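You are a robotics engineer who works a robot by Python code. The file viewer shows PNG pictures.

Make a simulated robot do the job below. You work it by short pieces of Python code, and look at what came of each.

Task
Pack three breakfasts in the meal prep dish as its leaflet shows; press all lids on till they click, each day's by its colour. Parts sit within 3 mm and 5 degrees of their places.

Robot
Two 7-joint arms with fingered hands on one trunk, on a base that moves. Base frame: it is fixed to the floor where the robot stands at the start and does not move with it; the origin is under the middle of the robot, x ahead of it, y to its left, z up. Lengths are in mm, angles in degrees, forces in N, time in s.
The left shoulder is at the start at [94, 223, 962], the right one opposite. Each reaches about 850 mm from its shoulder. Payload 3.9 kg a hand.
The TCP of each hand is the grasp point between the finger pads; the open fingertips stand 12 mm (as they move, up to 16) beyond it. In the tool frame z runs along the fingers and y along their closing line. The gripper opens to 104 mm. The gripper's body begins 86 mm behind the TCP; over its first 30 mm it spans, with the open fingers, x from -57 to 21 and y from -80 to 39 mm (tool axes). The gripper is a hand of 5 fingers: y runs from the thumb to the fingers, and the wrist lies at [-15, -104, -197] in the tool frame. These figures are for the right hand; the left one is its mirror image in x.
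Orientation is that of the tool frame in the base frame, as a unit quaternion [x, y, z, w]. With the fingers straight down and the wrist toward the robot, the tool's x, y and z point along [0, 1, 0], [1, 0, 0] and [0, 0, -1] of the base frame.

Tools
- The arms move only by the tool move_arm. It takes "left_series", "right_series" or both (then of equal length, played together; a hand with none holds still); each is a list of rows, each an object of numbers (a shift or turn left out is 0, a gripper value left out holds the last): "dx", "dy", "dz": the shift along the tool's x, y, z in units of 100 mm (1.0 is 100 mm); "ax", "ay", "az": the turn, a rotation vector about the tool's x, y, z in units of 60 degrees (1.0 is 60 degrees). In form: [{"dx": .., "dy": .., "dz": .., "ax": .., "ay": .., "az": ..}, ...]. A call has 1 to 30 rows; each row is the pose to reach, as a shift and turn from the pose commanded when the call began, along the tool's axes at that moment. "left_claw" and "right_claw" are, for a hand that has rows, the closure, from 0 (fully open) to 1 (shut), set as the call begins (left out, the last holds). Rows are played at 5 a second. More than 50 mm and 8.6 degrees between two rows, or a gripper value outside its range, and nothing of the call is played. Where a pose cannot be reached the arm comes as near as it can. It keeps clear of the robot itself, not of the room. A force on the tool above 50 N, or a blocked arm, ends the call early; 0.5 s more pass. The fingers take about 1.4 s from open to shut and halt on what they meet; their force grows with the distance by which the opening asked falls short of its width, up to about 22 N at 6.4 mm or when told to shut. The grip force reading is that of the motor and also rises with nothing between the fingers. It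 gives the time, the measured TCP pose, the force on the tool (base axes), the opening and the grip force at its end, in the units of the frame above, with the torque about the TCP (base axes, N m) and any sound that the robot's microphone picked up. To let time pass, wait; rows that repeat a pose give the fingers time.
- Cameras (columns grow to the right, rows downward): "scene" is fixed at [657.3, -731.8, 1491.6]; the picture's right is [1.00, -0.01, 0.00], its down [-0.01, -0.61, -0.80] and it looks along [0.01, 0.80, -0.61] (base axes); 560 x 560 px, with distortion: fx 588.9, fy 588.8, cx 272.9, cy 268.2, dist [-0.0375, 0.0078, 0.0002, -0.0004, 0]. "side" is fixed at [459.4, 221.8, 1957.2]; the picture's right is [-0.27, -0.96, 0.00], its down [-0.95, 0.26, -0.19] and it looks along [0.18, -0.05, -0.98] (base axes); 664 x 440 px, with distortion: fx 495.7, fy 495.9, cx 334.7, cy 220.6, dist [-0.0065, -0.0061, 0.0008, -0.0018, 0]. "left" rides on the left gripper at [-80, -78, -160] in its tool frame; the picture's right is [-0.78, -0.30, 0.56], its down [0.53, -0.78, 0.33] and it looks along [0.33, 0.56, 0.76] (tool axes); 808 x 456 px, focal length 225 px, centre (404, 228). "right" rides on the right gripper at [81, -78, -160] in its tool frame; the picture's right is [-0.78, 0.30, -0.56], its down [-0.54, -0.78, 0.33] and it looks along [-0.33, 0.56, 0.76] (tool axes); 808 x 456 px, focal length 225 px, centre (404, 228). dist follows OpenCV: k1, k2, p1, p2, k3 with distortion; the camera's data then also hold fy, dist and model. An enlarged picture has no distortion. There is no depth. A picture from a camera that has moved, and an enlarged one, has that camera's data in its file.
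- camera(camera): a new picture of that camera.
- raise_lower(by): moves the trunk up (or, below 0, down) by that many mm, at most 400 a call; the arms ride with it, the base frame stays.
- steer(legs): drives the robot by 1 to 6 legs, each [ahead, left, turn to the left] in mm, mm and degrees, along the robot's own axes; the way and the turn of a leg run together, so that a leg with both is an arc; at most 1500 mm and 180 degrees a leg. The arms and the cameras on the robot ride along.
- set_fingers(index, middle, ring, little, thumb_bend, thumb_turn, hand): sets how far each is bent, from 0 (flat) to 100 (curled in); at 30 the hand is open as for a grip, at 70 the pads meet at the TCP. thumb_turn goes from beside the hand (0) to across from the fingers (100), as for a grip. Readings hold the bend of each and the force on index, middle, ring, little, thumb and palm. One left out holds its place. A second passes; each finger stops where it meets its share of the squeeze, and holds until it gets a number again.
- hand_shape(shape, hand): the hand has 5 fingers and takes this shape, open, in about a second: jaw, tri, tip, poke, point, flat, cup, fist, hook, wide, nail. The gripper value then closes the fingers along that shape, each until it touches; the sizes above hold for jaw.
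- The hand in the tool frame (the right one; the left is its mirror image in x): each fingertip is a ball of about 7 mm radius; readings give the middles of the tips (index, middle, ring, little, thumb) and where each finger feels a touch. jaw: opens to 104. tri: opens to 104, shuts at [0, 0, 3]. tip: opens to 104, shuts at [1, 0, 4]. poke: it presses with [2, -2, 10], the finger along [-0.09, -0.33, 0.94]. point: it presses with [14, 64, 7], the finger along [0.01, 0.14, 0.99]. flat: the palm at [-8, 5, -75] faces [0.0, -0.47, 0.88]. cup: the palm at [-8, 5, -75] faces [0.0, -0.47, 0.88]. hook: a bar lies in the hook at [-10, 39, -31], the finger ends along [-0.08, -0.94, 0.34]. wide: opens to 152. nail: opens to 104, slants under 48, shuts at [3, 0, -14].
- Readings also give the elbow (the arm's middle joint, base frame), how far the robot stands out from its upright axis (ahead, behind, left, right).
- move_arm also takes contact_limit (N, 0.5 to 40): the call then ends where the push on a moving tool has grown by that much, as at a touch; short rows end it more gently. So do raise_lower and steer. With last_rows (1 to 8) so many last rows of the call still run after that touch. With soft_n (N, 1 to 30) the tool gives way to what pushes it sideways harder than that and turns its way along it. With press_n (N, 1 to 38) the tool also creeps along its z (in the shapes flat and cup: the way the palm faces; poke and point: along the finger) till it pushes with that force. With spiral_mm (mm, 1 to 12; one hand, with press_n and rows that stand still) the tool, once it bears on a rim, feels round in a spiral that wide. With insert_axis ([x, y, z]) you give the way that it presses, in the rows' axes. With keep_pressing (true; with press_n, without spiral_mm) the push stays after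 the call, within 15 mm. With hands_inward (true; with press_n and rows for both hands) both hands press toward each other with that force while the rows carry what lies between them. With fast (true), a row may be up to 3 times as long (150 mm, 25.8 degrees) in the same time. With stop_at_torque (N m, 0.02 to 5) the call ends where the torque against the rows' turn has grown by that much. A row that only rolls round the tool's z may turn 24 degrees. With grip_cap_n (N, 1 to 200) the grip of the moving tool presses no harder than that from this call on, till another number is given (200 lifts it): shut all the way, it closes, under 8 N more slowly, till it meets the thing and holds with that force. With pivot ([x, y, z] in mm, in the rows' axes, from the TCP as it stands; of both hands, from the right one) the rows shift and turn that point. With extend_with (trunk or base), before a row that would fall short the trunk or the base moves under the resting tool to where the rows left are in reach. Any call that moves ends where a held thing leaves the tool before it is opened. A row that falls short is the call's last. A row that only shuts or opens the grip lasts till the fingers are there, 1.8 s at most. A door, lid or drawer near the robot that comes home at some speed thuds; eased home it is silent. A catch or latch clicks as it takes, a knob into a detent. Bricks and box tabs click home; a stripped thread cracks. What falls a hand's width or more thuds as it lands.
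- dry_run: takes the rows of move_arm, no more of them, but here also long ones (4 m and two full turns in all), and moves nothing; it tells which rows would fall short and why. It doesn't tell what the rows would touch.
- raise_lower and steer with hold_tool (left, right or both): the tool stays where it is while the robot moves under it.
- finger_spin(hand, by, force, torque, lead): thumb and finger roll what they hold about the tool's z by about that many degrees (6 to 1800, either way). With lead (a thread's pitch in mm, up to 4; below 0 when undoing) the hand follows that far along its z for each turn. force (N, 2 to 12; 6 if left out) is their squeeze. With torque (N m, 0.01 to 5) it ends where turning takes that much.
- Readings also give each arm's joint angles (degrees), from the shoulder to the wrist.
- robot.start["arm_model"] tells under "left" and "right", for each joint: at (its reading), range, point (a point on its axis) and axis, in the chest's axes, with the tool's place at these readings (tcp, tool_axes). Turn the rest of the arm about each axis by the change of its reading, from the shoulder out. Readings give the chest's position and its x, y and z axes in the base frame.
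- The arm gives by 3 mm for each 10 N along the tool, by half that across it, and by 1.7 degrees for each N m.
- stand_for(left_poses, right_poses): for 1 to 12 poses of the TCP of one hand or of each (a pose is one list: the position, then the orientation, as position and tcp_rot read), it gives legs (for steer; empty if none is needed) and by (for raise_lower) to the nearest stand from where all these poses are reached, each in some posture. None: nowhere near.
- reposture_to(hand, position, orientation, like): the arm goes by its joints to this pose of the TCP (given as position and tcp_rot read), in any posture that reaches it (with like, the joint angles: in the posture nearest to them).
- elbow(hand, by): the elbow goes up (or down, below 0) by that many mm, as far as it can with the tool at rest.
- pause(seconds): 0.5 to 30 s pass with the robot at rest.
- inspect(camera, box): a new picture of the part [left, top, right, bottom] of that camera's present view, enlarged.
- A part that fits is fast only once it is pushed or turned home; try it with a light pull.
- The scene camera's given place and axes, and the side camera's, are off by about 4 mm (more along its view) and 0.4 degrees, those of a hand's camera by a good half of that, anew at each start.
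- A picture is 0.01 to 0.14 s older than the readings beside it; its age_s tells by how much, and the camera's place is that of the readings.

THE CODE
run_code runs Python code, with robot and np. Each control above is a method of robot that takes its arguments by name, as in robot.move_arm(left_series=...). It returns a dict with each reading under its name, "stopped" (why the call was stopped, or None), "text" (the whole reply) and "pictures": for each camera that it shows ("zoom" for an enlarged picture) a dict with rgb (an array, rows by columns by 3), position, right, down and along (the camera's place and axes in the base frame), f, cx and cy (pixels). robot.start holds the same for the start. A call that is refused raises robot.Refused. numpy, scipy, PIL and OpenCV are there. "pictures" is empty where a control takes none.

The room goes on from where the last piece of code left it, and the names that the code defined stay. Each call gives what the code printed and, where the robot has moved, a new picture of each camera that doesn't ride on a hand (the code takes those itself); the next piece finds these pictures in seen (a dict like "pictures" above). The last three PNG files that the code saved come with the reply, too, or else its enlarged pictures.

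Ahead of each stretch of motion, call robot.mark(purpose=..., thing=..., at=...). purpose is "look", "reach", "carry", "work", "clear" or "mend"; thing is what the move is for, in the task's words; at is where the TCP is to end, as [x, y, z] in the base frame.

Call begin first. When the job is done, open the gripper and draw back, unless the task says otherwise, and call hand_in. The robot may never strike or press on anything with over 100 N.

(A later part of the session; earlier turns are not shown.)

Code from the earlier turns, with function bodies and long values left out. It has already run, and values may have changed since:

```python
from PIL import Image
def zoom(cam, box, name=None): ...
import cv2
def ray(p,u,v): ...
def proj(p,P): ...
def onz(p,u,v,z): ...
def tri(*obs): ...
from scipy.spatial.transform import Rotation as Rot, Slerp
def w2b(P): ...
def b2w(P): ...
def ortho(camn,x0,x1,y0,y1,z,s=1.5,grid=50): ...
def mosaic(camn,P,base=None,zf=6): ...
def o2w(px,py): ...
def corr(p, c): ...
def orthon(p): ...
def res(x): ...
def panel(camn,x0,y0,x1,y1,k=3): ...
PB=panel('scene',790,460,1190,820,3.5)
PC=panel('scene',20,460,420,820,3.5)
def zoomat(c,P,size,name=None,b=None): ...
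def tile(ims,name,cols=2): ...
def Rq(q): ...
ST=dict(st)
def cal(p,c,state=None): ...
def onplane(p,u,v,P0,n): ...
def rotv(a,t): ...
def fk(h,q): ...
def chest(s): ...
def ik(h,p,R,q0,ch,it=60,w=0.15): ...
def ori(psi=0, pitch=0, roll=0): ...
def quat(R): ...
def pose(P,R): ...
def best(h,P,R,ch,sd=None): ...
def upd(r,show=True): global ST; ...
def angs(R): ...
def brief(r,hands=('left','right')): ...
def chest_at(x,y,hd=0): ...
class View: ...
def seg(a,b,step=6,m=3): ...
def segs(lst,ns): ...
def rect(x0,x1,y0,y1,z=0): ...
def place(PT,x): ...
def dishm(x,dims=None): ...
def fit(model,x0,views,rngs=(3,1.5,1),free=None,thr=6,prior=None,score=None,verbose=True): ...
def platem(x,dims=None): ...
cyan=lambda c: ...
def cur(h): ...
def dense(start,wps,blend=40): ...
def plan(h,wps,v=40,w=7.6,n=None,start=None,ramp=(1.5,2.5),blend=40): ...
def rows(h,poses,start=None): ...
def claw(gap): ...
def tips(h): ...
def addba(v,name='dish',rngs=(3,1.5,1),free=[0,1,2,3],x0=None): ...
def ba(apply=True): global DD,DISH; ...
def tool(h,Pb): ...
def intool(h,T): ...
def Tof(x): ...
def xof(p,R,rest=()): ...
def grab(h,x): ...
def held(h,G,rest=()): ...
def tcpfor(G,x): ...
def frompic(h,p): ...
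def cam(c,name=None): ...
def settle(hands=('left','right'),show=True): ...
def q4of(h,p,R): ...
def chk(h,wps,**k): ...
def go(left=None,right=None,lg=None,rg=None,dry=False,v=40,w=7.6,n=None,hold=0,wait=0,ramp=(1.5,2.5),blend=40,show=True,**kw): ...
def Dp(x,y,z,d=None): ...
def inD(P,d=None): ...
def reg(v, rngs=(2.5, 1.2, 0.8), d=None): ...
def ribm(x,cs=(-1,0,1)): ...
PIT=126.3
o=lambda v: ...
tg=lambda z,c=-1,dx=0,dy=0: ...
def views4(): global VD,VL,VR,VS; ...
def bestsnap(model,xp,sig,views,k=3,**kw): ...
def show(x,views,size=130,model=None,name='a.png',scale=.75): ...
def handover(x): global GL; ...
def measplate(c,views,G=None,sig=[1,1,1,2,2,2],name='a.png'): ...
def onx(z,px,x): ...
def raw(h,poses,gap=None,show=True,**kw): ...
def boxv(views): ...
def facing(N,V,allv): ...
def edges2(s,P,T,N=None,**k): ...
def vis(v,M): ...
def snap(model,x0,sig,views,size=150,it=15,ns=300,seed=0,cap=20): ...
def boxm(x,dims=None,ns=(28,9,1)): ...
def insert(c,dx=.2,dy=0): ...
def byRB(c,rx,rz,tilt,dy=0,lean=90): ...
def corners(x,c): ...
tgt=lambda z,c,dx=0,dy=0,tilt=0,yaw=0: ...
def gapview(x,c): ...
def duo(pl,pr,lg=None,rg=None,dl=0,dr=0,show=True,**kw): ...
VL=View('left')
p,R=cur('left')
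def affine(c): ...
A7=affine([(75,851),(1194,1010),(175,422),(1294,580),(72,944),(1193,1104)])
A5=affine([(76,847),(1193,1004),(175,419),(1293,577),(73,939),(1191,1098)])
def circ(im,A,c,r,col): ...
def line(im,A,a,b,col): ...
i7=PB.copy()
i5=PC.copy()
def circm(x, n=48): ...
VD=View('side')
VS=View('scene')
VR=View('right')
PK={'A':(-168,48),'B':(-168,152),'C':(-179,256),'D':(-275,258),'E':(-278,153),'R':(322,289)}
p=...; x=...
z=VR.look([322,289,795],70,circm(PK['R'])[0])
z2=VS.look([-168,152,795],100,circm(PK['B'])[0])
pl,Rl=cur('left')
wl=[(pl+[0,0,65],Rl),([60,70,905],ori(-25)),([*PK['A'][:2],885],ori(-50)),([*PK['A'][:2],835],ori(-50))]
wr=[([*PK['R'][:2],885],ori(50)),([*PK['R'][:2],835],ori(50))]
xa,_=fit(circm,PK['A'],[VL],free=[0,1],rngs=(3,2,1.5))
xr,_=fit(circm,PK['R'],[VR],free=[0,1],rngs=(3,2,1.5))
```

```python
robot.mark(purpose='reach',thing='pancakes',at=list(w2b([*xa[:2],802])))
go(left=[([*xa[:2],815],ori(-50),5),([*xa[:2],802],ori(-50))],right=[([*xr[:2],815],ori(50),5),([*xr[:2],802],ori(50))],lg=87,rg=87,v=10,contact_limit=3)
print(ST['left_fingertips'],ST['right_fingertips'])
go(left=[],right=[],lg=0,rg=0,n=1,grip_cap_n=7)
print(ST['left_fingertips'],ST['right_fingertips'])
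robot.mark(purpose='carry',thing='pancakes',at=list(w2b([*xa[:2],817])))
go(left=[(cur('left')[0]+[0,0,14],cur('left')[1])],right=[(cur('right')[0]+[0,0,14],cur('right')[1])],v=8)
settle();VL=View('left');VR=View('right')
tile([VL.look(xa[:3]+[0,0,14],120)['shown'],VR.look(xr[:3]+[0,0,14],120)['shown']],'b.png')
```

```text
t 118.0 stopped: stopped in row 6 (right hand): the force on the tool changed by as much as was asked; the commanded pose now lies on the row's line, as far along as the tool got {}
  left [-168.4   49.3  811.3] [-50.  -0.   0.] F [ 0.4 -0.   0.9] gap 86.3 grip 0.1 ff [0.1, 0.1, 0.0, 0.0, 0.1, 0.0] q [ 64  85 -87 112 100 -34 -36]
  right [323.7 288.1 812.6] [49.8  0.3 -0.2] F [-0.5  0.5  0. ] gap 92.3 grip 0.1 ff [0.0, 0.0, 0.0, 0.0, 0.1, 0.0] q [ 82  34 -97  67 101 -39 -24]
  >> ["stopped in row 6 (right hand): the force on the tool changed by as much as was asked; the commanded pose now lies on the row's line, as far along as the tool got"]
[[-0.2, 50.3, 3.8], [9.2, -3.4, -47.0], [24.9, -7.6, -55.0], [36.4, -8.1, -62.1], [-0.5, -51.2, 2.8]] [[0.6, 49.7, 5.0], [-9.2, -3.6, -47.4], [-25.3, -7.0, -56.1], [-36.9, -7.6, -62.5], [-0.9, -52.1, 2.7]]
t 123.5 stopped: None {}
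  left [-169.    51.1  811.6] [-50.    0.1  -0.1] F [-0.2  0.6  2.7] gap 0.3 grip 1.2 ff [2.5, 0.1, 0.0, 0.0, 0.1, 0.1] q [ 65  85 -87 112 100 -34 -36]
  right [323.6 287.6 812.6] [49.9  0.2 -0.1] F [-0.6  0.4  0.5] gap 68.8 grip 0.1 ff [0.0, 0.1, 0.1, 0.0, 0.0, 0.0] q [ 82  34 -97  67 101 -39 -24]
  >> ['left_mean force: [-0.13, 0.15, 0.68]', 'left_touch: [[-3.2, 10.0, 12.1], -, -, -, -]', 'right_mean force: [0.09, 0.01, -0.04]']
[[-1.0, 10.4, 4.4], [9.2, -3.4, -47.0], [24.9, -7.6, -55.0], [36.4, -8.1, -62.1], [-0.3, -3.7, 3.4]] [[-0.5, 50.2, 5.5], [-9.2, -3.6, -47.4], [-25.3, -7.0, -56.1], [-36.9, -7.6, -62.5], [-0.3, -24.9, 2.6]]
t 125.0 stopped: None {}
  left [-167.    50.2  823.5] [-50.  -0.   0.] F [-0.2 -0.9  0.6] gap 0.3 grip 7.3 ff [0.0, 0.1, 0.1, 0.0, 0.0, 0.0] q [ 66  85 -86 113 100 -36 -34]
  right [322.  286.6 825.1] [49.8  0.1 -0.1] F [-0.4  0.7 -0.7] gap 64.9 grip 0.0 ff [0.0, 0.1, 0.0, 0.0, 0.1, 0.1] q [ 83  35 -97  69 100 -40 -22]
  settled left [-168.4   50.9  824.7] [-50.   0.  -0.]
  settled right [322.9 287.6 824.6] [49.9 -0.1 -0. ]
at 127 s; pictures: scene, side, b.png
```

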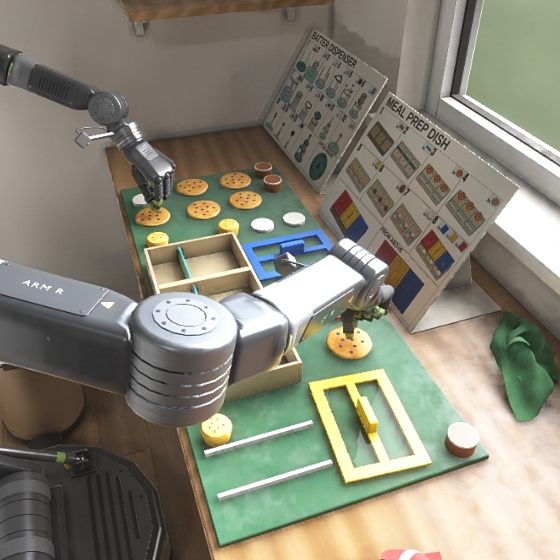

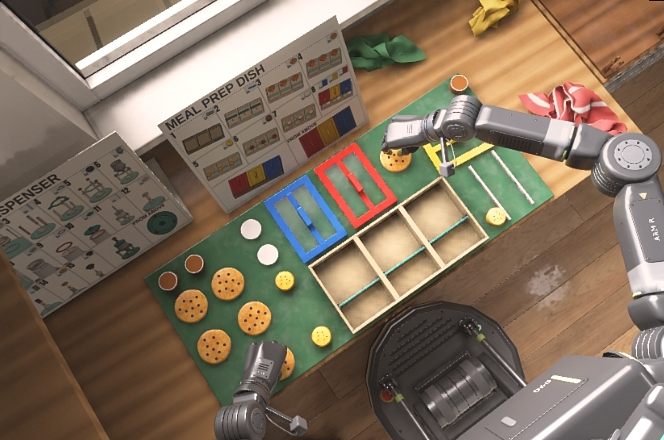

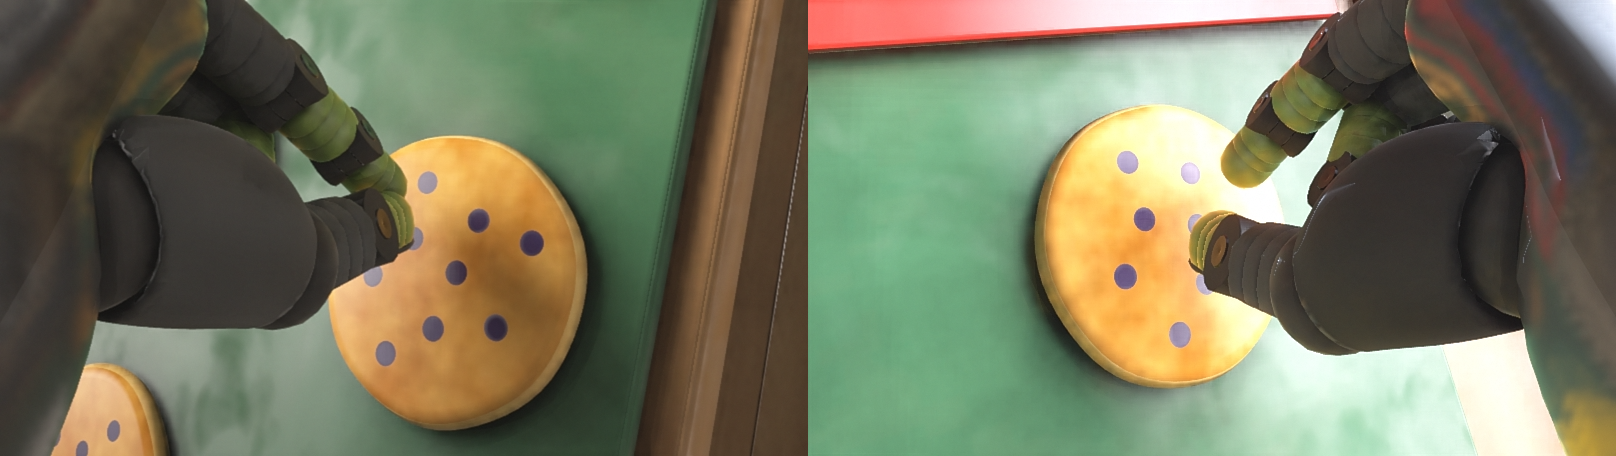

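```python
VD=View('side');VS=View('scene')
xa=bestsnap(circm,xa,[5,5,0,0],[VL,VS],k=2,size=120,ns=120,it=9);xa,_=fit(circm,xa,[VL],free=[0,1],rngs=(2,1.5))
xr=bestsnap(circm,xr,[3,3,0,0],[VR,VD],k=2,size=120,ns=120,it=9);xr,_=fit(circm,xr,[VR],free=[0,1],rngs=(2,1.5))
tile([VL.look(xa[:3],120,circm(xa)[0])['shown'],VR.look(xr[:3],120,circm(xr)[0])['shown'],VS.look(xr[:3]+[0,0,30],200)['shown'],VD.look(xr[:3],250)['shown']],'a.png')
```

```text
[49, 49]
[-179.03, 43.64, 796.0, 38.34] [('left', 45, 0.27)]
[46, 46]
[323.46, 286.84, 796.0, 38.21] [('right', 47, 0.27)]
at 127 s; pictures: a.png
```

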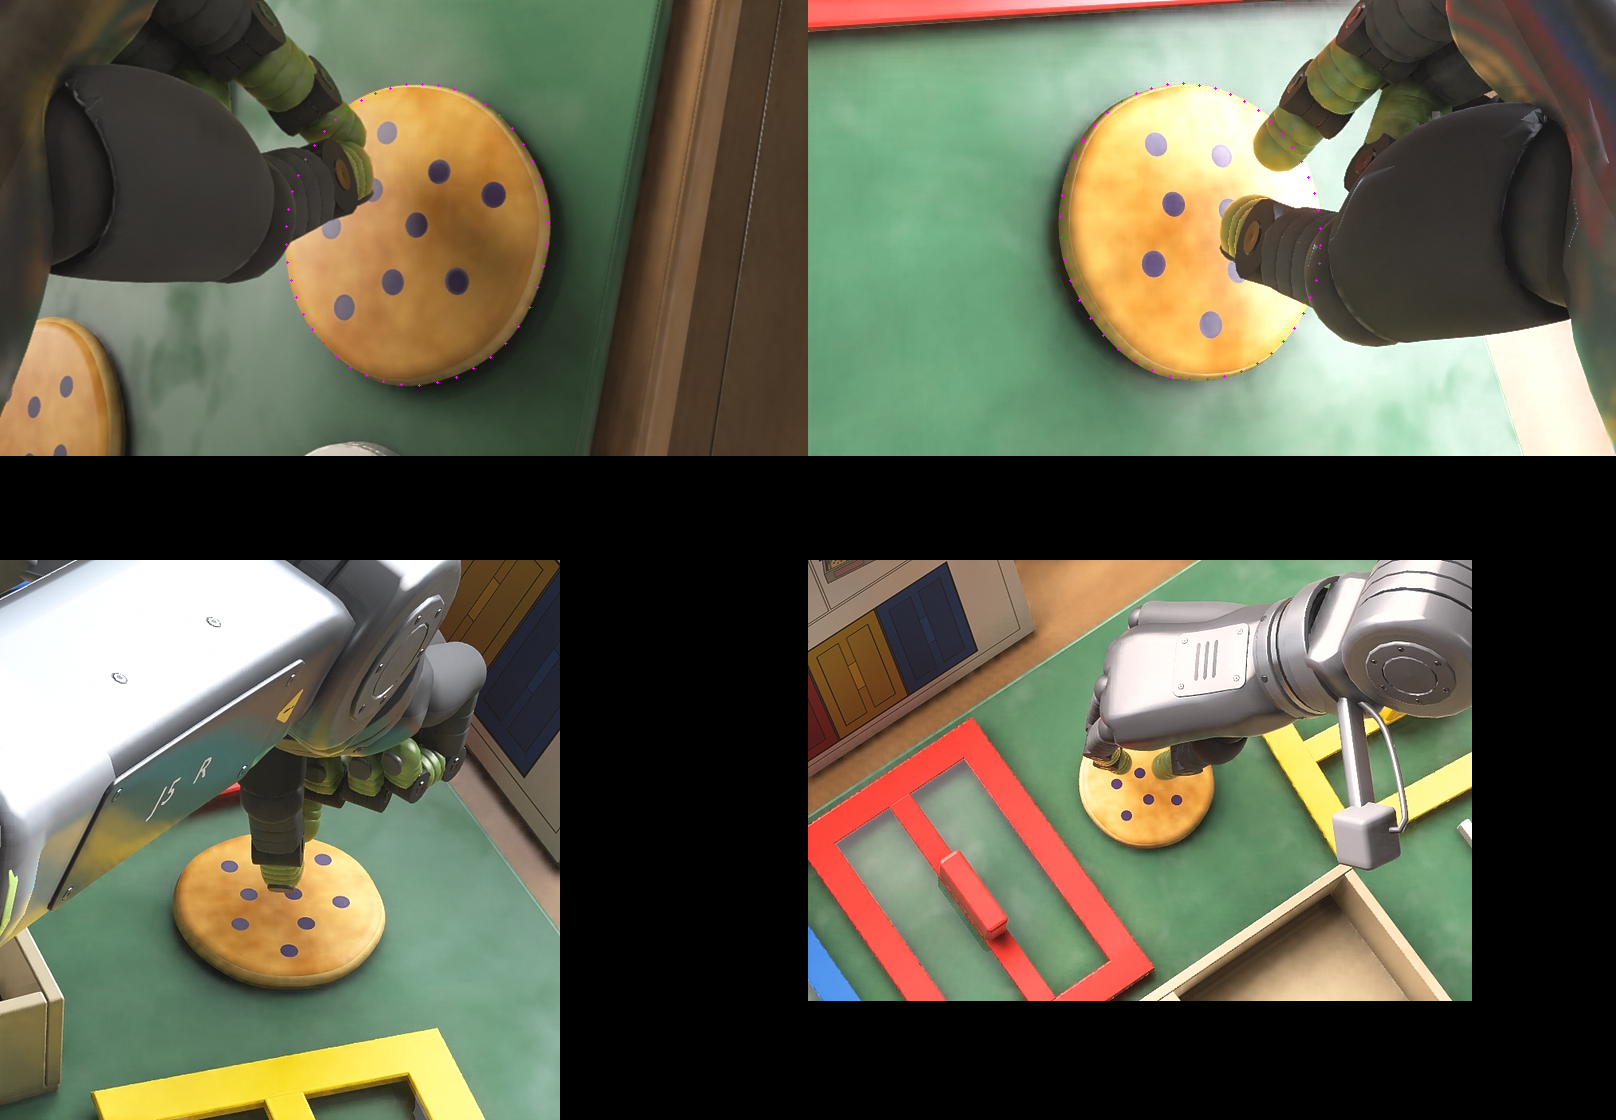

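```python
robot.mark(purpose='mend',thing='pancakes',at=list(w2b([*xa[:2],802])))
go(left=[([*xa[:2],819],ori(-50))],right=[([*xr[:2],819],ori(50))],lg=88,rg=88,n=5,hold=2,grip_cap_n=9)
print(ST['left_fingertips'],ST['right_fingertips'])
assert ST['left_finger_gap']>84 and ST['right_finger_gap']>84
robot.mark(purpose='reach',thing='pancakes',at=list(w2b([*xa[:2],802])))
go(left=[([*xa[:2],802],ori(-50))],right=[([*xr[:2],802],ori(50))],v=8,contact_limit=4)
assert cur('left')[0][2]<805 and cur('right')[0][2]<805
go(left=[],right=[],lg=0,rg=0,n=1,grip_cap_n=9)
print(ST['left_fingertips'],ST['right_fingertips'])
assert ST['left_finger_gap']>62 and ST['right_finger_gap']>62
robot.mark(purpose='carry',thing='pancakes',at=list(w2b([*xa[:2],817])))
go(left=[(cur('left')[0]+[0,0,14],cur('left')[1])],right=[(cur('right')[0]+[0,0,14],cur('right')[1])],v=8)
settle();VL=View('left');VR=View('right')
tile([VL.look(xa[:3]+[0,0,14],120)['shown'],VR.look(xr[:3]+[0,0,14],120)['shown']],'b.png')
```

```text
t 129.0 stopped: None {}
  left [-178.5   42.1  817.4] [-50.    0.1  -0.1] F [ 0.1 -0.  -0.3] gap 85.4 grip 0.0 ff [0.0, 0.1, 0.0, 0.0, 0.1, 0.1] q [ 64  87 -86 112 102 -35 -38]
  right [324.1 286.2 821.4] [49.8  0.1 -0.1] F [ 0.2 -1.2 -0.2] gap 85.9 grip 0.1 ff [0.1, 0.0, 0.0, 0.0, 0.1, 0.0] q [ 83  35 -96  68 100 -40 -23]
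  >> ['left_mean force: [-0.16, 0.1, 0.03]', 'right_mean force: [0.0, -0.16, 0.15]']
[[-0.1, 51.2, 3.4], [9.2, -4.2, -47.7], [25.2, -7.2, -55.1], [36.6, -8.3, -62.6], [0.4, -52.2, 2.8]] [[-0.3, 50.4, 4.2], [-8.0, -4.4, -46.9], [-25.3, -7.0, -56.1], [-36.9, -7.6, -62.5], [-0.4, -51.7, 3.0]]
t 130.5 stopped: None {}
  left [-179.    44.4  804.6] [-50.    0.1  -0.1] F [ 0.2 -1.3  0.2] gap 85.1 grip 0.1 ff [0.0, 0.1, 0.0, 0.0, 0.1, 0.1] q [ 63  86 -87 111 103 -34 -40]
  right [324.2 286.  800.3] [50.4  0.1  0. ] F [1.1 0.4 0.7] gap 85.9 grip 0.0 ff [0.1, 0.0, 0.1, 0.1, 0.0, 0.0] q [ 80  34 -96  66 101 -39 -26]
t 132.0 stopped: None {}
  left [-178.8   43.6  805.2] [-50.    0.2   0. ] F [-1.1  0.1  3.5] gap 62.3 grip 4.8 ff [3.6, 0.0, 0.1, 0.0, 3.3, 0.0] q [ 63  86 -86 111 103 -34 -40]
  right [324.1 285.9 801.7] [50.2  0.1 -0.1] F [-0.1 -0.6  1.2] gap 67.6 grip 9.0 ff [6.7, 0.0, 0.0, 0.0, 6.8, 0.0] q [ 80  34 -96  66 101 -39 -26]
  >> ['left_mean force: [0.15, 0.22, 1.24]', 'left_touch: [[-0.2, 34.1, 8.2], -, -, -, [0.4, -36.3, 8.3]]', 'right_mean force: [-0.09, 0.04, 0.34]', 'right_touch: [[1.1, 36.0, 5.1], -, -, -, [0.1, -36.1, 4.8]]']
[[-0.4, 36.6, 3.9], [9.2, -4.0, -52.5], [24.5, -7.1, -59.8], [36.3, -8.3, -65.6], [0.7, -39.7, 3.4]] [[0.1, 40.4, 4.0], [-9.0, -4.3, -53.4], [-25.0, -6.8, -61.5], [-35.7, -7.1, -67.3], [-0.7, -41.0, 3.0]]
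t 133.3 stopped: stopped in row 4 (left hand): the held thing left the tool; the commanded pose is now the measured one {}
  left [-178.    44.8  811.5] [-50.4  -0.1   0.5] F [-0.8 -0.4  0.6] gap 28.3 grip 0.1 ff [0.1, 0.0, 0.1, 0.1, 0.0, 0.0] q [ 64  86 -86 112 102 -35 -39]
  right [324.3 286.5 811.8] [50.2  0.1 -0.1] F [-0.1  0.3  0.6] gap 26.3 grip 9.1 ff [0.0, 0.1, 0.0, 0.1, 0.0, 0.0] q [ 81  34 -95  67 100 -40 -25]
  >> ['stopped in row 4 (left hand): the held thing left the tool; the commanded pose is now the measured one']
  settled left [-178.9   44.5  813.6] [-50.4  -0.1   0.3]
  settled right [322.2 287.1 811.3] [50.4 -0.   0. ]
at 134 s; pictures: scene, side, b.png
```

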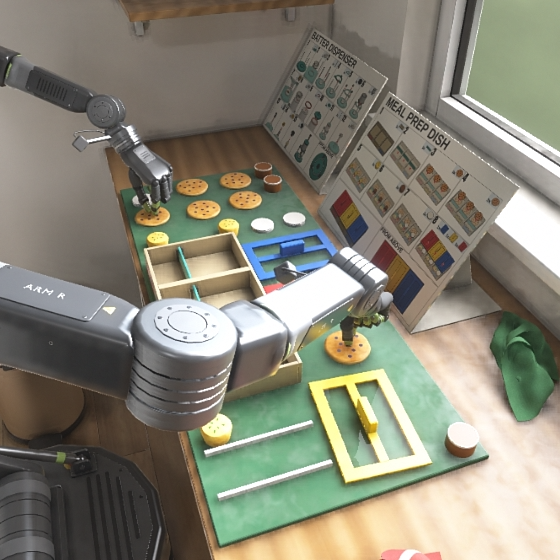

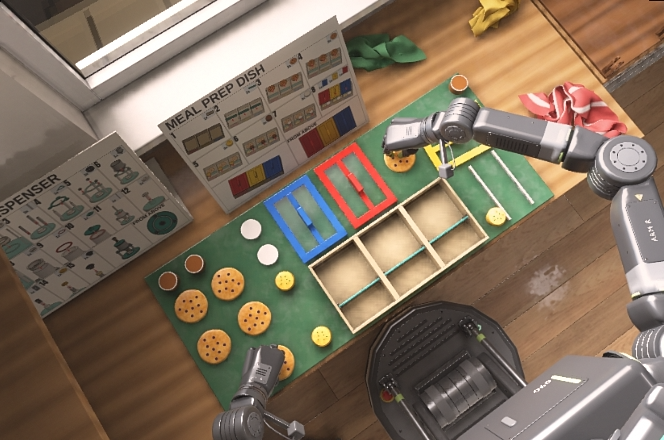

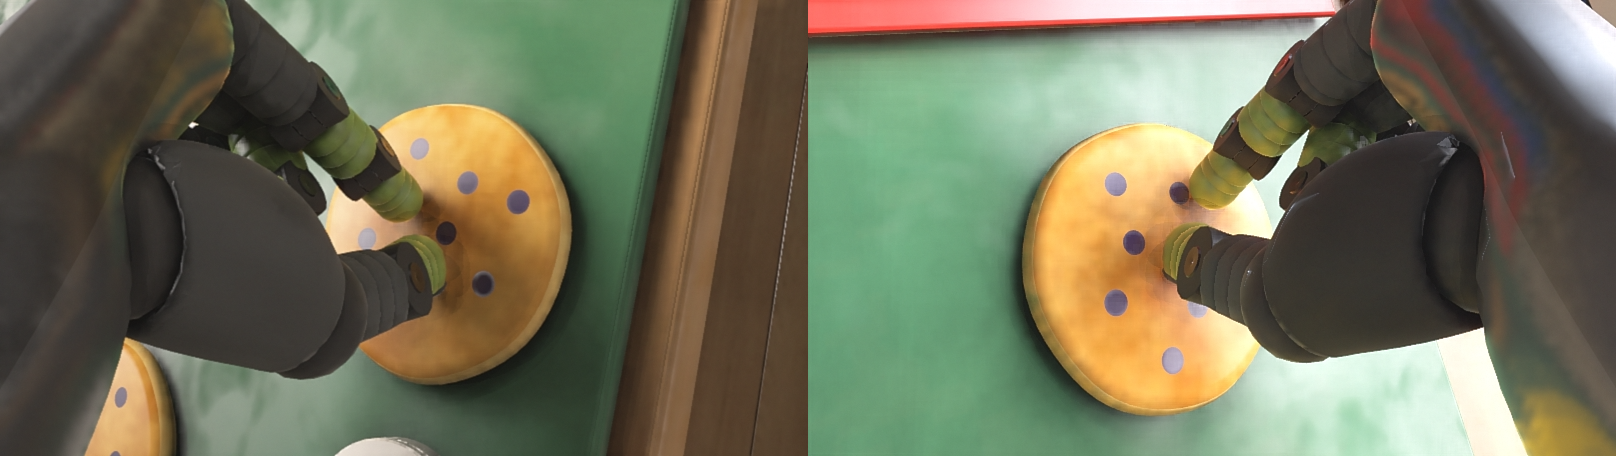

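```python
VD=View('side');VS=View('scene')
xa=bestsnap(circm,xa,[4,4,0,0],[VL,VS],k=2,size=120,ns=120,it=9);xa,_=fit(circm,xa,[VL],free=[0,1],rngs=(2,1.5))
xr=bestsnap(circm,xr+[5,-8,0,0],[5,5,0,0],[VR,VS],k=2,size=120,ns=120,it=9);xr,_=fit(circm,xr,[VR],free=[0,1],rngs=(2,1.5))
# low-angle view of pancake E from the scene camera, with circles at several heights
e=PK['E'];ov=np.concatenate([circm([e[0],e[1],790.3+h,38.3],72)[0] for h in(0,5,10)])
z=VS.look([e[0],e[1],795],90,ov)
v6=View('left',6);z2=v6.look([*PK['B'][:2],795],80,np.concatenate([circm([*PK['B'][:2],790.3+h,38.3],72)[0] for h in(0,5,10)]))
z3=VR.look([*PK['B'][:2],795],70)
tile([cv2.resize(z['shown'][130:430],None,fx=1.6,fy=1.6,interpolation=cv2.INTER_CUBIC),z2['shown'],z3['shown']],'a.png')
```

```text
[48, 48]
[-178.92, 42.31, 796.0, 38.34] [('left', 40, 0.3)]
[50, 50]
[329.56, 280.65, 796.0, 38.21] [('right', 44, 0.35)]
at 134 s; pictures: a.png
```

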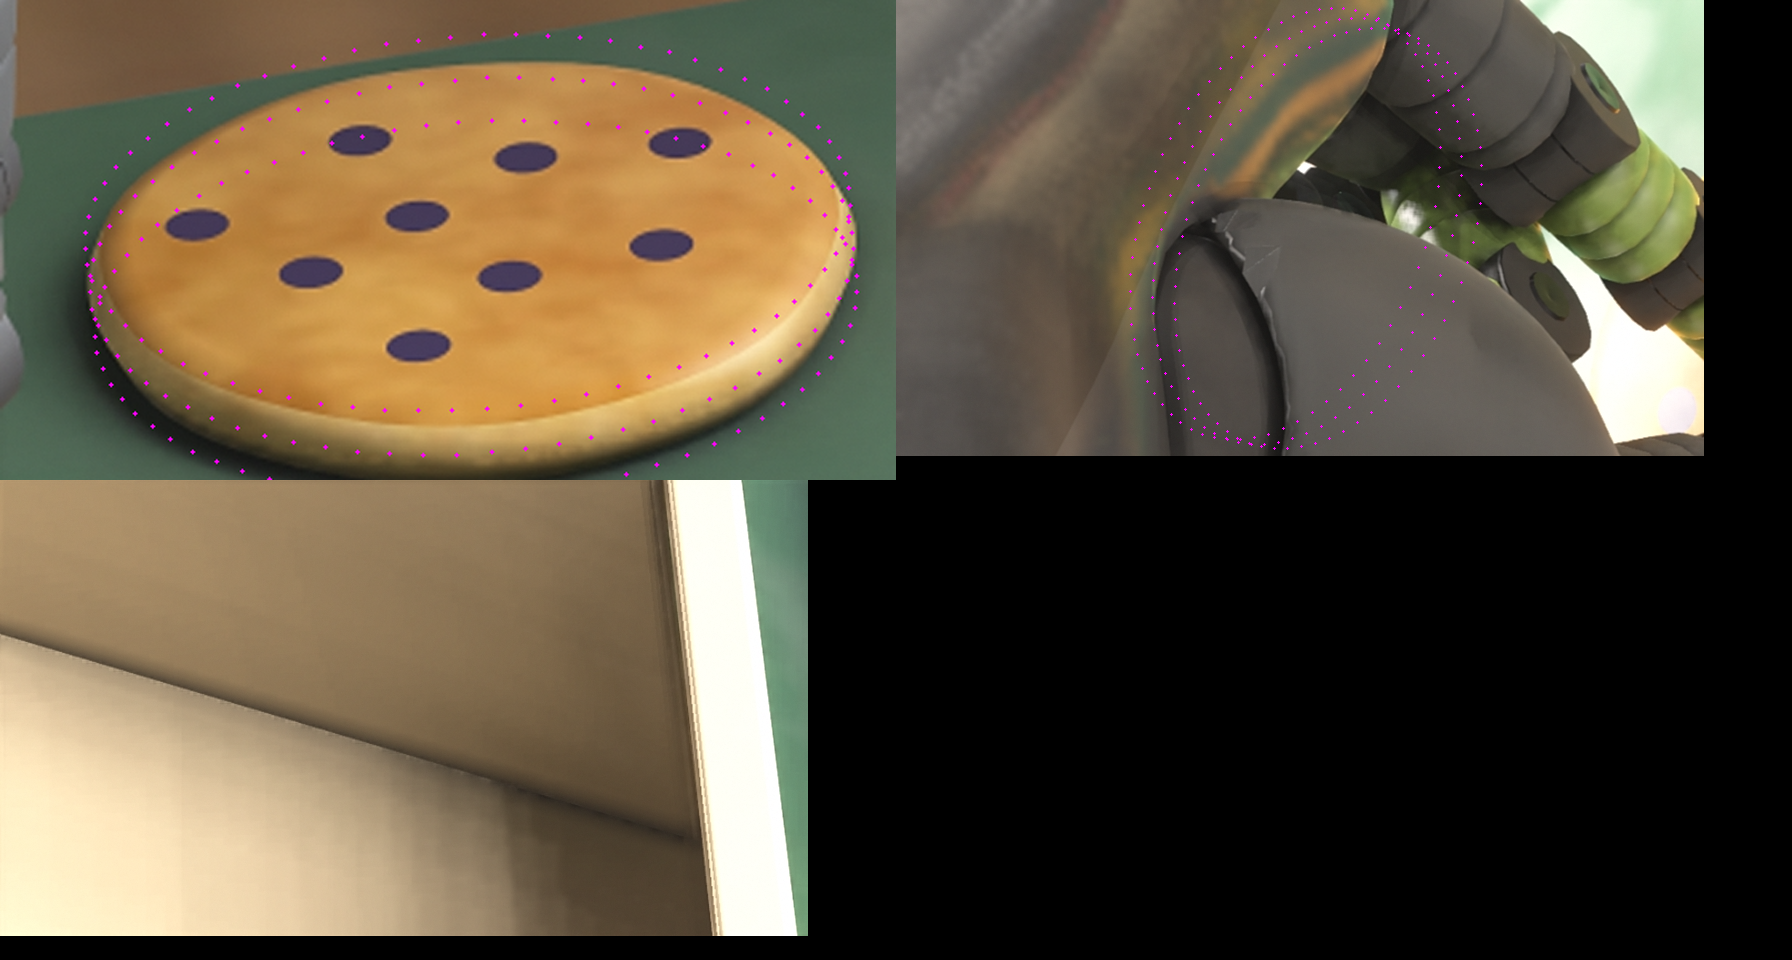

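```python
robot.mark(purpose='mend',thing='pancake',at=list(w2b([*xr[:2],801])))
go(left=[([*xa[:2],819],ori(-50))],right=[([*xr[:2],819],ori(50))],lg=86,rg=86,n=4,hold=2,show=False)
assert ST['right_finger_gap']>82,ST['right_finger_gap']
robot.mark(purpose='reach',thing='pancake',at=list(w2b([*xr[:2],801])))
go(right=[([*xr[:2],802],ori(50))],v=8,contact_limit=4)
assert cur('right')[0][2]<805.5
go(right=[],n=5,press_n=9);print(ST['right_fingertips'])
VR=View('right',6);x,_=fit(circm,xr,[VR],free=[0,1],rngs=(2,1.5))
tile([VR.look(intool('right',[0,45,5]),45)['shown'],VR.look(intool('right',[0,-45,5]),45)['shown']],'a.png')
```

```text
>> ['left_mean force: [0.0, -0.09, -0.25]', 'right_mean force: [-0.31, 0.31, 0.36]']
t 136.7 stopped: None {}
  right [330.6 279.8 803.2] [49.9  0.2 -0.2] F [-0.3 -1.1  0. ] gap 86.8 grip 0.0 ff [0.0, 0.1, 0.0, 0.0, 0.1, 0.0] q [ 80  36 -95  68  99 -39 -24]
t 137.8 stopped: None {}
  right [327.7 280.4 798.4] [49.8  0.4 -0.2] F [ 1.4 -0.7  8.6] gap 85.2 grip 0.1 ff [4.3, 0.0, 0.0, 0.1, 4.4, 0.0] q [ 79  35 -95  68  99 -38 -24]
  >> ['right_mean force: [-0.08, -0.64, 6.06]', 'right_touch: [[3.4, 55.1, 9.8], -, -, -, [2.6, -58.2, 10.2]]']
[[-0.5, 49.3, 4.0], [-7.6, -3.7, -48.5], [-25.4, -6.6, -55.6], [-35.6, -7.1, -61.5], [-0.3, -51.5, 2.8]]
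[330.02, 281.26, 796.0, 38.21] [('right', 35, 0.25)]
at 138 s; pictures: scene, side, a.png
```

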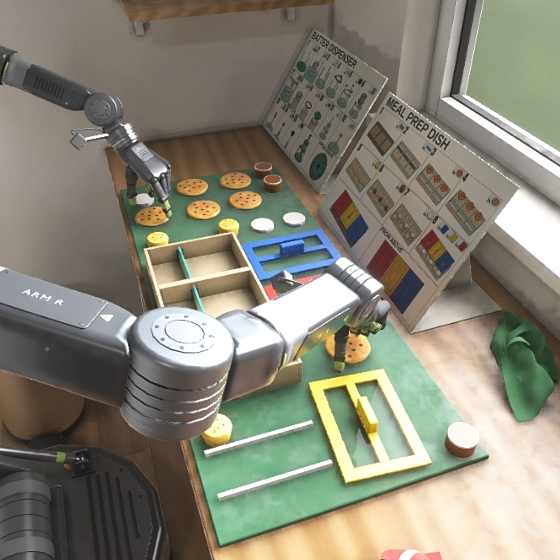

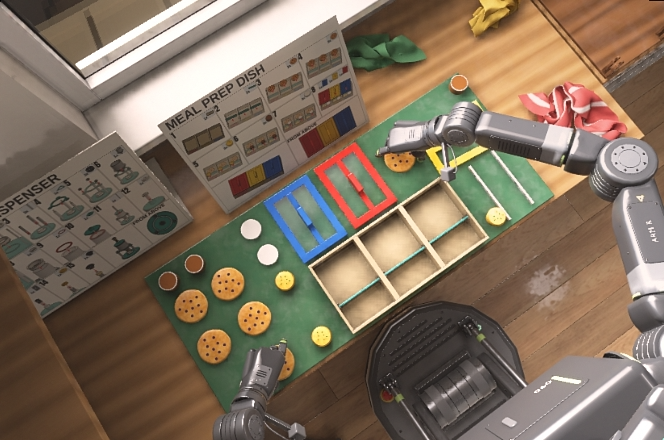

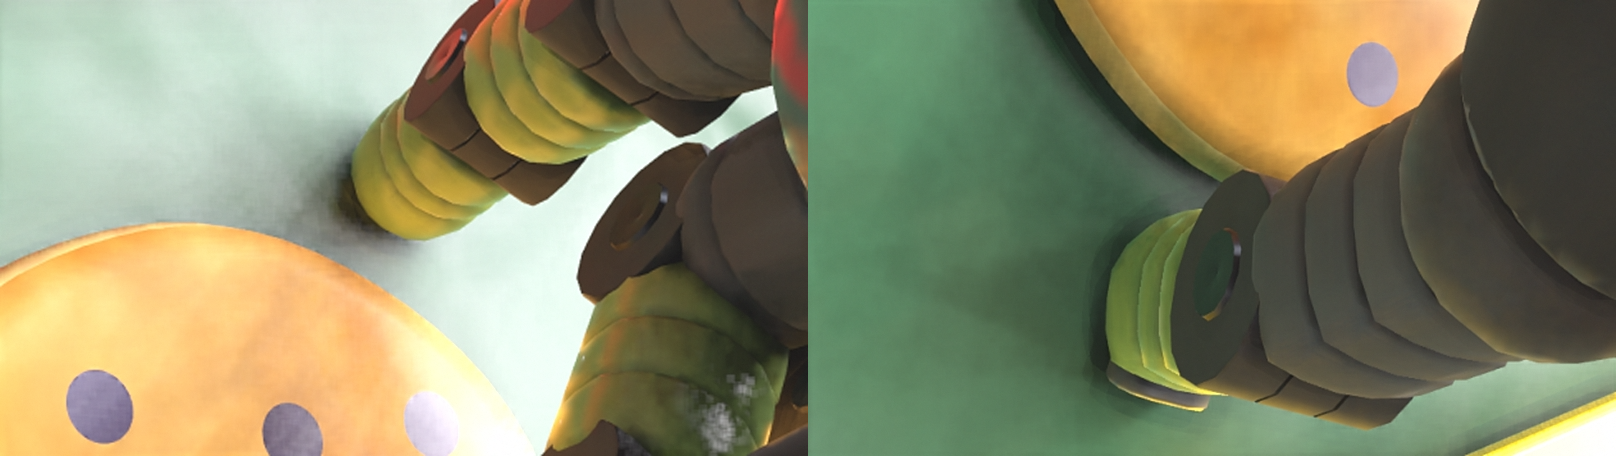

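```python
go(right=[],n=1,rg=0,grip_cap_n=8,press_n=9);print(ST['right_fingertips'])
assert ST['right_finger_gap']>62
p,R=cur('right')
robot.mark(purpose='carry',thing='pancake',at=list(w2b(p+[0,0,9])))
raw('right',[(p+[0,0,d],R) for d in(4,8,9)]);print(ST['right_fingertips'])
```

```text
t 138.6 stopped: None {}
  right [328.1 280.5 800.5] [49.8  0.4 -0.2] F [ 0.4 -0.4 10.1] gap 76.9 grip 0.0 ff [4.3, 0.0, 0.0, 0.0, 5.7, 0.0] q [ 80  35 -95  68  99 -38 -24]
  >> ['right_touch: [[1.7, 51.0, 11.4], -, -, -, [2.8, -54.5, 9.8]]']
[[-1.4, 45.3, 3.3], [-7.6, -3.7, -48.5], [-25.4, -6.6, -55.6], [-35.6, -7.1, -61.5], [-0.1, -47.7, 2.8]]
t 139.6 stopped: None {}
  right [328.8 279.8 802.7] [49.8  0.  -0.1] F [-0.2 -0.  -0.6] gap 72.2 grip 7.8 ff [6.1, 0.1, 0.1, 0.0, 5.8, 0.0] q [ 80  36 -95  69  99 -39 -24]
  >> ['right_touch: [[0.3, 36.0, 4.4], -, -, -, [-0.4, -38.0, 5.3]]']
[[0.6, 40.8, 3.4], [-7.6, -3.9, -49.9], [-25.8, -7.0, -57.8], [-36.3, -7.2, -64.7], [-0.6, -43.5, 2.4]]
at 140 s; pictures: scene, side
```

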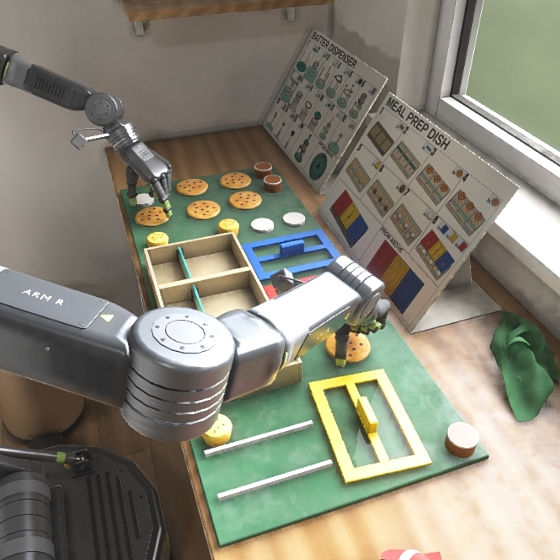

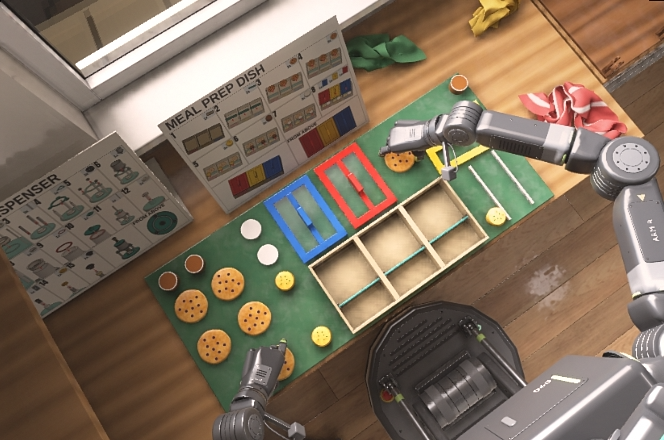

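```python
settle(['right']);VR=View('right',6);VS=View('scene')
x,_=fit(circm,xr,[VR,VS],free=[0,1,2],rngs=(2,1.5))
tile([VR.look(intool('right',[0,35,5]),45)['shown'],VR.look(intool('right',[15,-30,5]),55)['shown'],VS.look(intool('right',[0,-20,5]),90)['shown']],'a.png')
print(robot.camera(camera='right')['text'])
```

```text
settled right [329.9 281.8 803.2] [49.9 -0.1 -0. ]
[331.07, 280.87, 796.62, 38.21] [('right', 30, 0.7), ('scene', 40, 0.3)]
taken
at 140 s; pictures: a.png
```

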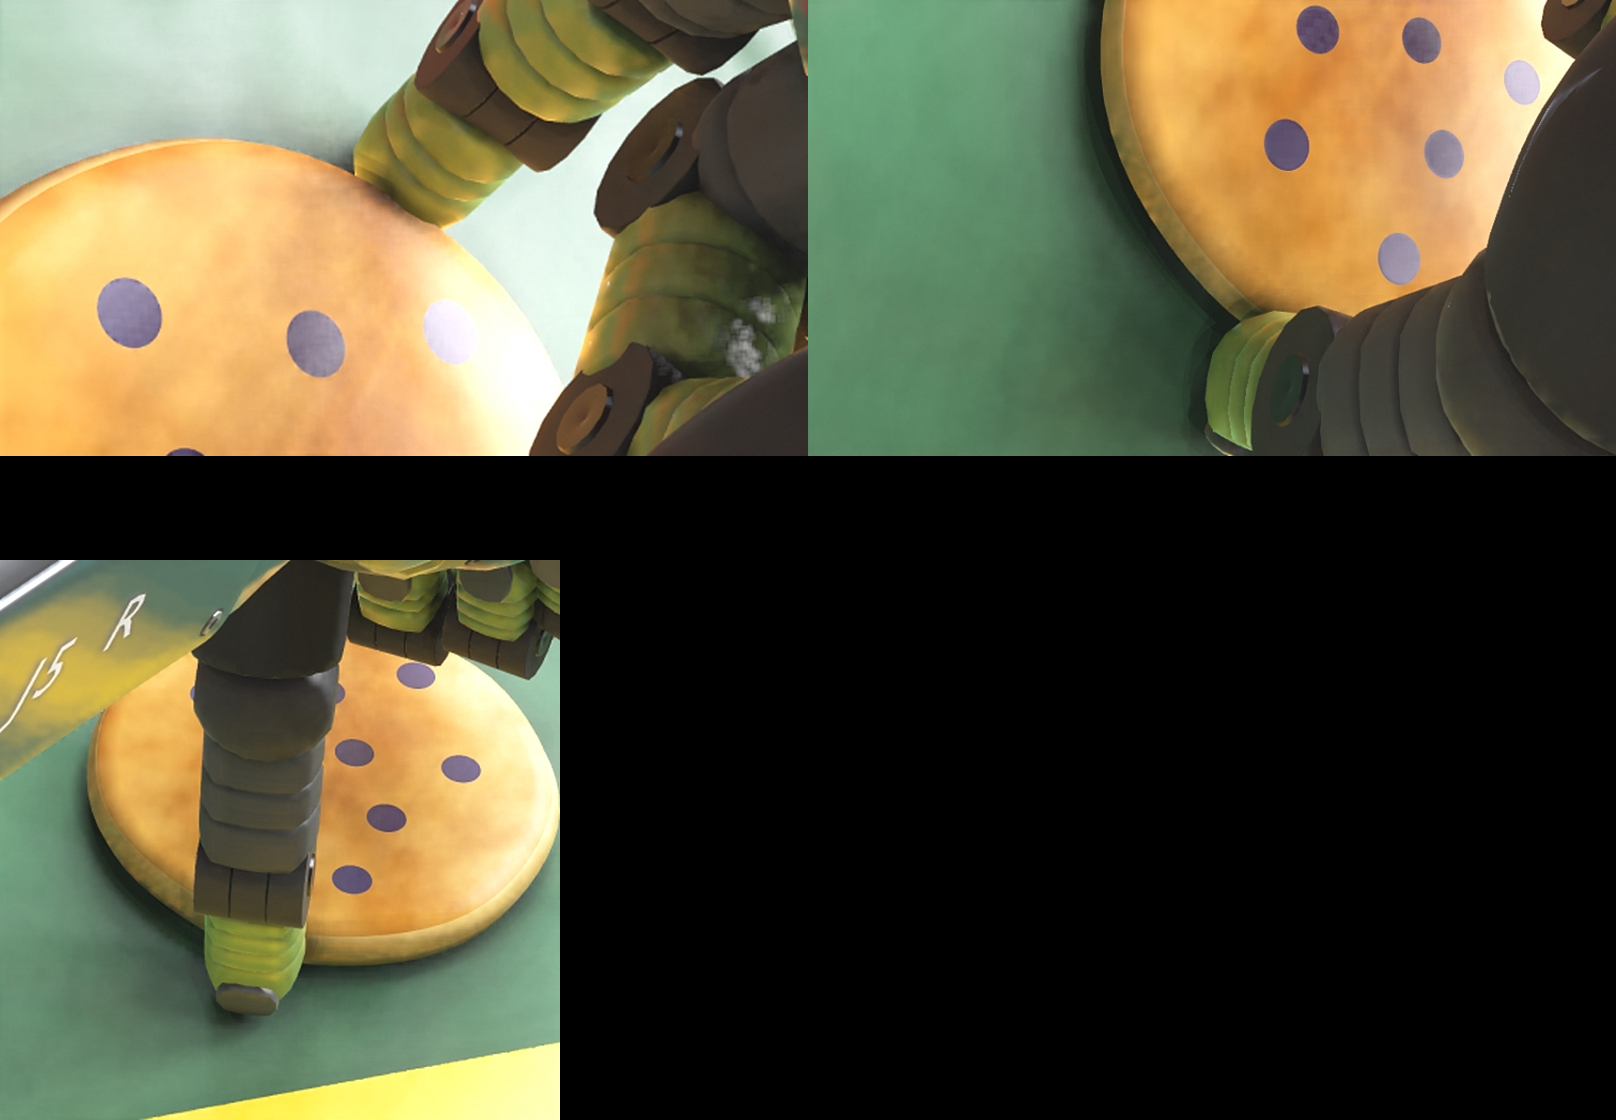

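```python
p,R=cur('right')
raw('right',[(p+[0,0,d],R) for d in(2,6,9,10)],gap=0,grip_cap_n=4);print(ST['right_fingertips'])
settle(['right']);VR=View('right',6);VS=View('scene')
x=bestsnap(circm,np.r_[xr[:2],805,38.2,0,0],[2,2,4,0,5,5],[VR,VS],k=2,size=110,ns=200,it=12)
print(x)
tile([VR.look(intool('right',[0,0,5]),100,circm(x)[0])['shown'],VS.look(intool('right',[0,-20,5]),90,circm(x)[0])['shown']],'a.png')
```

```text
t 140.9 stopped: None {}
  right [329.1 280.5 814.1] [49.9  0.  -0.1] F [-0.3  0.8 -0.7] gap 66.0 grip 4.2 ff [3.2, 0.0, 0.0, 0.0, 3.1, 0.1] q [ 81  36 -95  70  98 -40 -23]
  >> ['right_touch: [[0.3, 34.2, 4.2], -, -, -, [-0.7, -34.8, 4.8]]']
[[-0.5, 39.9, 4.0], [-8.1, -3.0, -55.9], [-25.1, -5.8, -62.7], [-36.8, -5.5, -68.0], [0.6, -40.9, 2.2]]
  settled right [329.4 281.  812.9] [49.9 -0.1 -0. ]
[39, 38]
[331.2 280.6 809.   38.2  -0.7  -2. ]
at 141 s; pictures: scene, side, a.png
```

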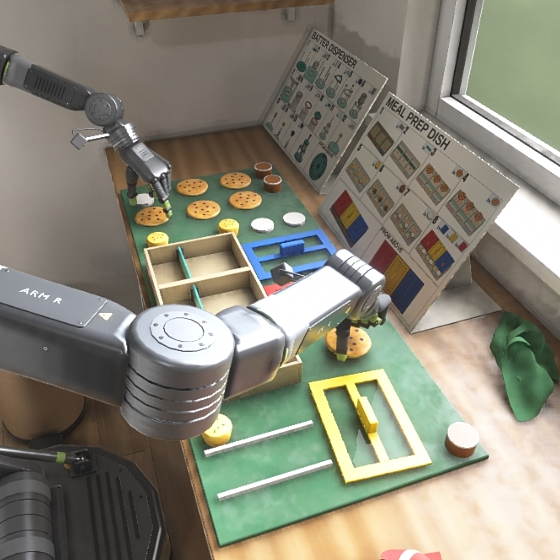

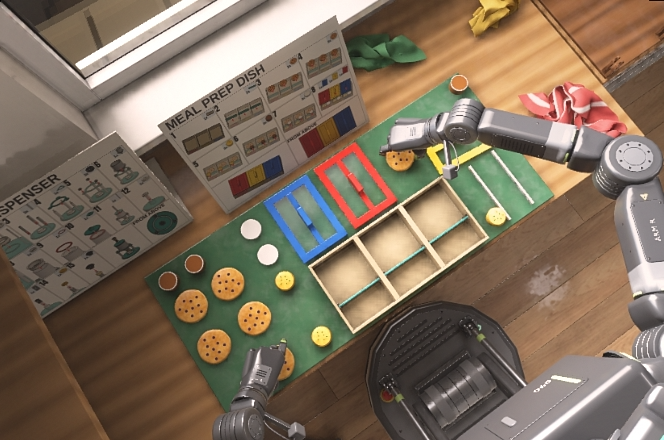

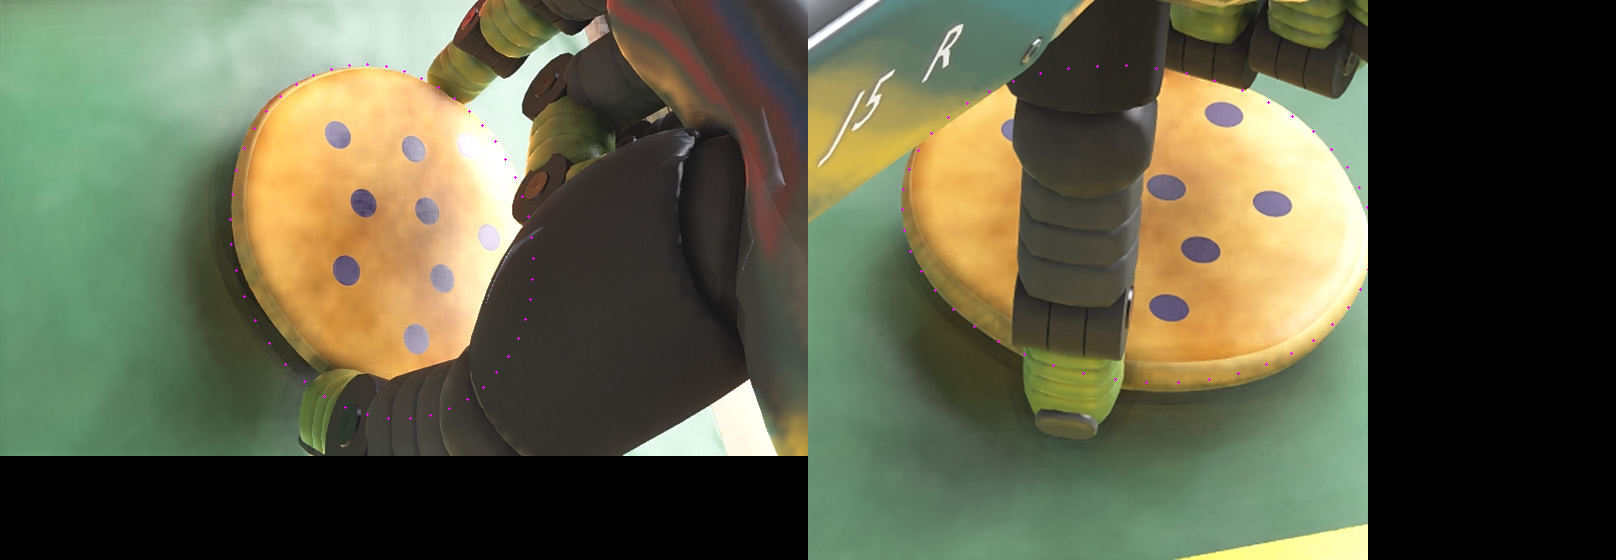

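```python
def pickflat(h,xy,psi,cap=4,press=3,zc=801.5,what='pancake'):
    robot.mark(purpose='reach',thing=what,at=list(w2b([*xy,zc])))
    go(**{h:[([*xy,zc+1],ori(psi))]},v=8,contact_limit=4,show=False)
    assert cur(h)[0][2]<zc+5,cur(h)[0]
    r=go(**{h:[]},n=3,press_n=press,show=False)
    if r[h+'_ft_force'][2]<press*.5: r=go(**{h:[]},n=2,press_n=press,show=False)
    print('on the mat at',cur(h)[0],r[h+'_ft_force'])
    r=go(**{h:[],h[0]+'g':0},n=4,grip_cap_n=cap,press_n=press);print(ST[h+'_fingertips'])
    return r
r=pickflat('left',xa[:2],-50)
print('right',ST['right_finger_gap'],ST['right_touch'],ST['right_finger forces'],ST['right_fingertips'])
```

```text
>> ['left_mean force: [0.4, 0.05, 1.71]', 'left_touch: [[-3.3, 49.9, 12.3], -, -, -, [-2.9, -53.6, 11.1]]']
on the mat at [-177.6   42.6  800.9] [0.3, -0.2, 5.7]
t 144.8 stopped: None {}
  left [-177.5   42.1  800.9] [-49.7   0.3  -0.2] F [0.4 0.4 3.3] gap 73.7 grip 4.4 ff [3.1, 0.0, 0.0, 0.0, 3.0, 0.0] q [ 62  86 -86 111 103 -33 -40]
  >> ['left_mean force: [0.15, 0.26, 3.12]', 'left_touch: [[-2.3, 41.6, 8.2], -, -, -, [-2.8, -43.2, 7.2]]']
[[-0.2, 42.5, 4.5], [8.0, -3.1, -56.3], [24.5, -6.2, -62.0], [36.1, -6.3, -68.0], [0.1, -44.5, 3.2]]
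right 63.6 [[0.0, 32.2, 4.3], None, None, None, [0.7, -33.2, 4.8]] [2.9, 0.0, 0.1, 0.0, 2.6, 0.0] [[-0.4, 37.7, 4.9], [-8.1, -3.0, -55.9], [-26.0, -5.5, -61.9], [-36.8, -5.5, -68.0], [-0.1, -39.9, 2.1]]
at 145 s; pictures: scene, side
```

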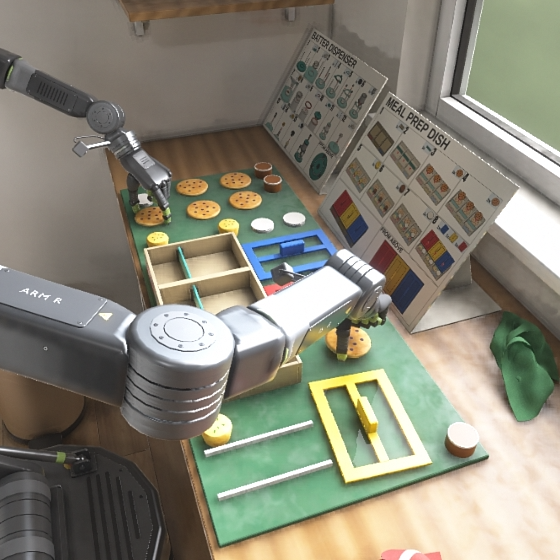

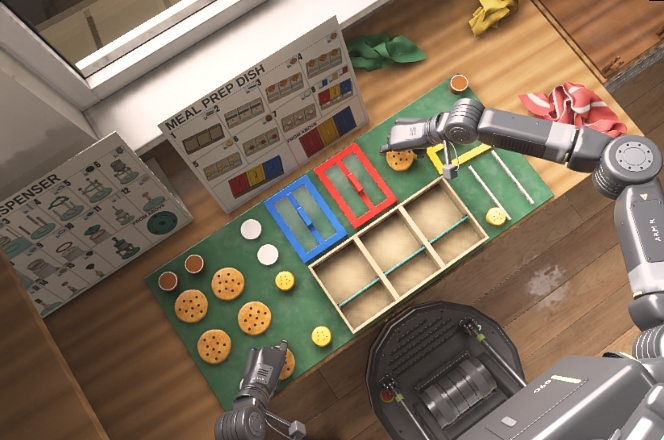

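```python
VR=View('right',4);VL=View('left',4);VD=View('side')
zc=cur('right')[0][2]-4
im=VR.ortho(280,380,230,330,zc+3,k=5).copy();c=cur('right')[0]
cv2.circle(im,(int((331-280)*5),int((330-281)*5)),191,(255,0,255),1)
im2=VL.ortho(-229,-129,-8,92,798.5,k=5).copy();cv2.circle(im2,(250,250),191,(255,0,255),1)
im3=VD.ortho(-221,-121,106,206,798.5,k=5).copy();cv2.circle(im3,(250,250),191,(255,0,255),1)
tile([im,im2,im3],'a.png',cols=3)
```

```text
at 145 s; pictures: a.png
```

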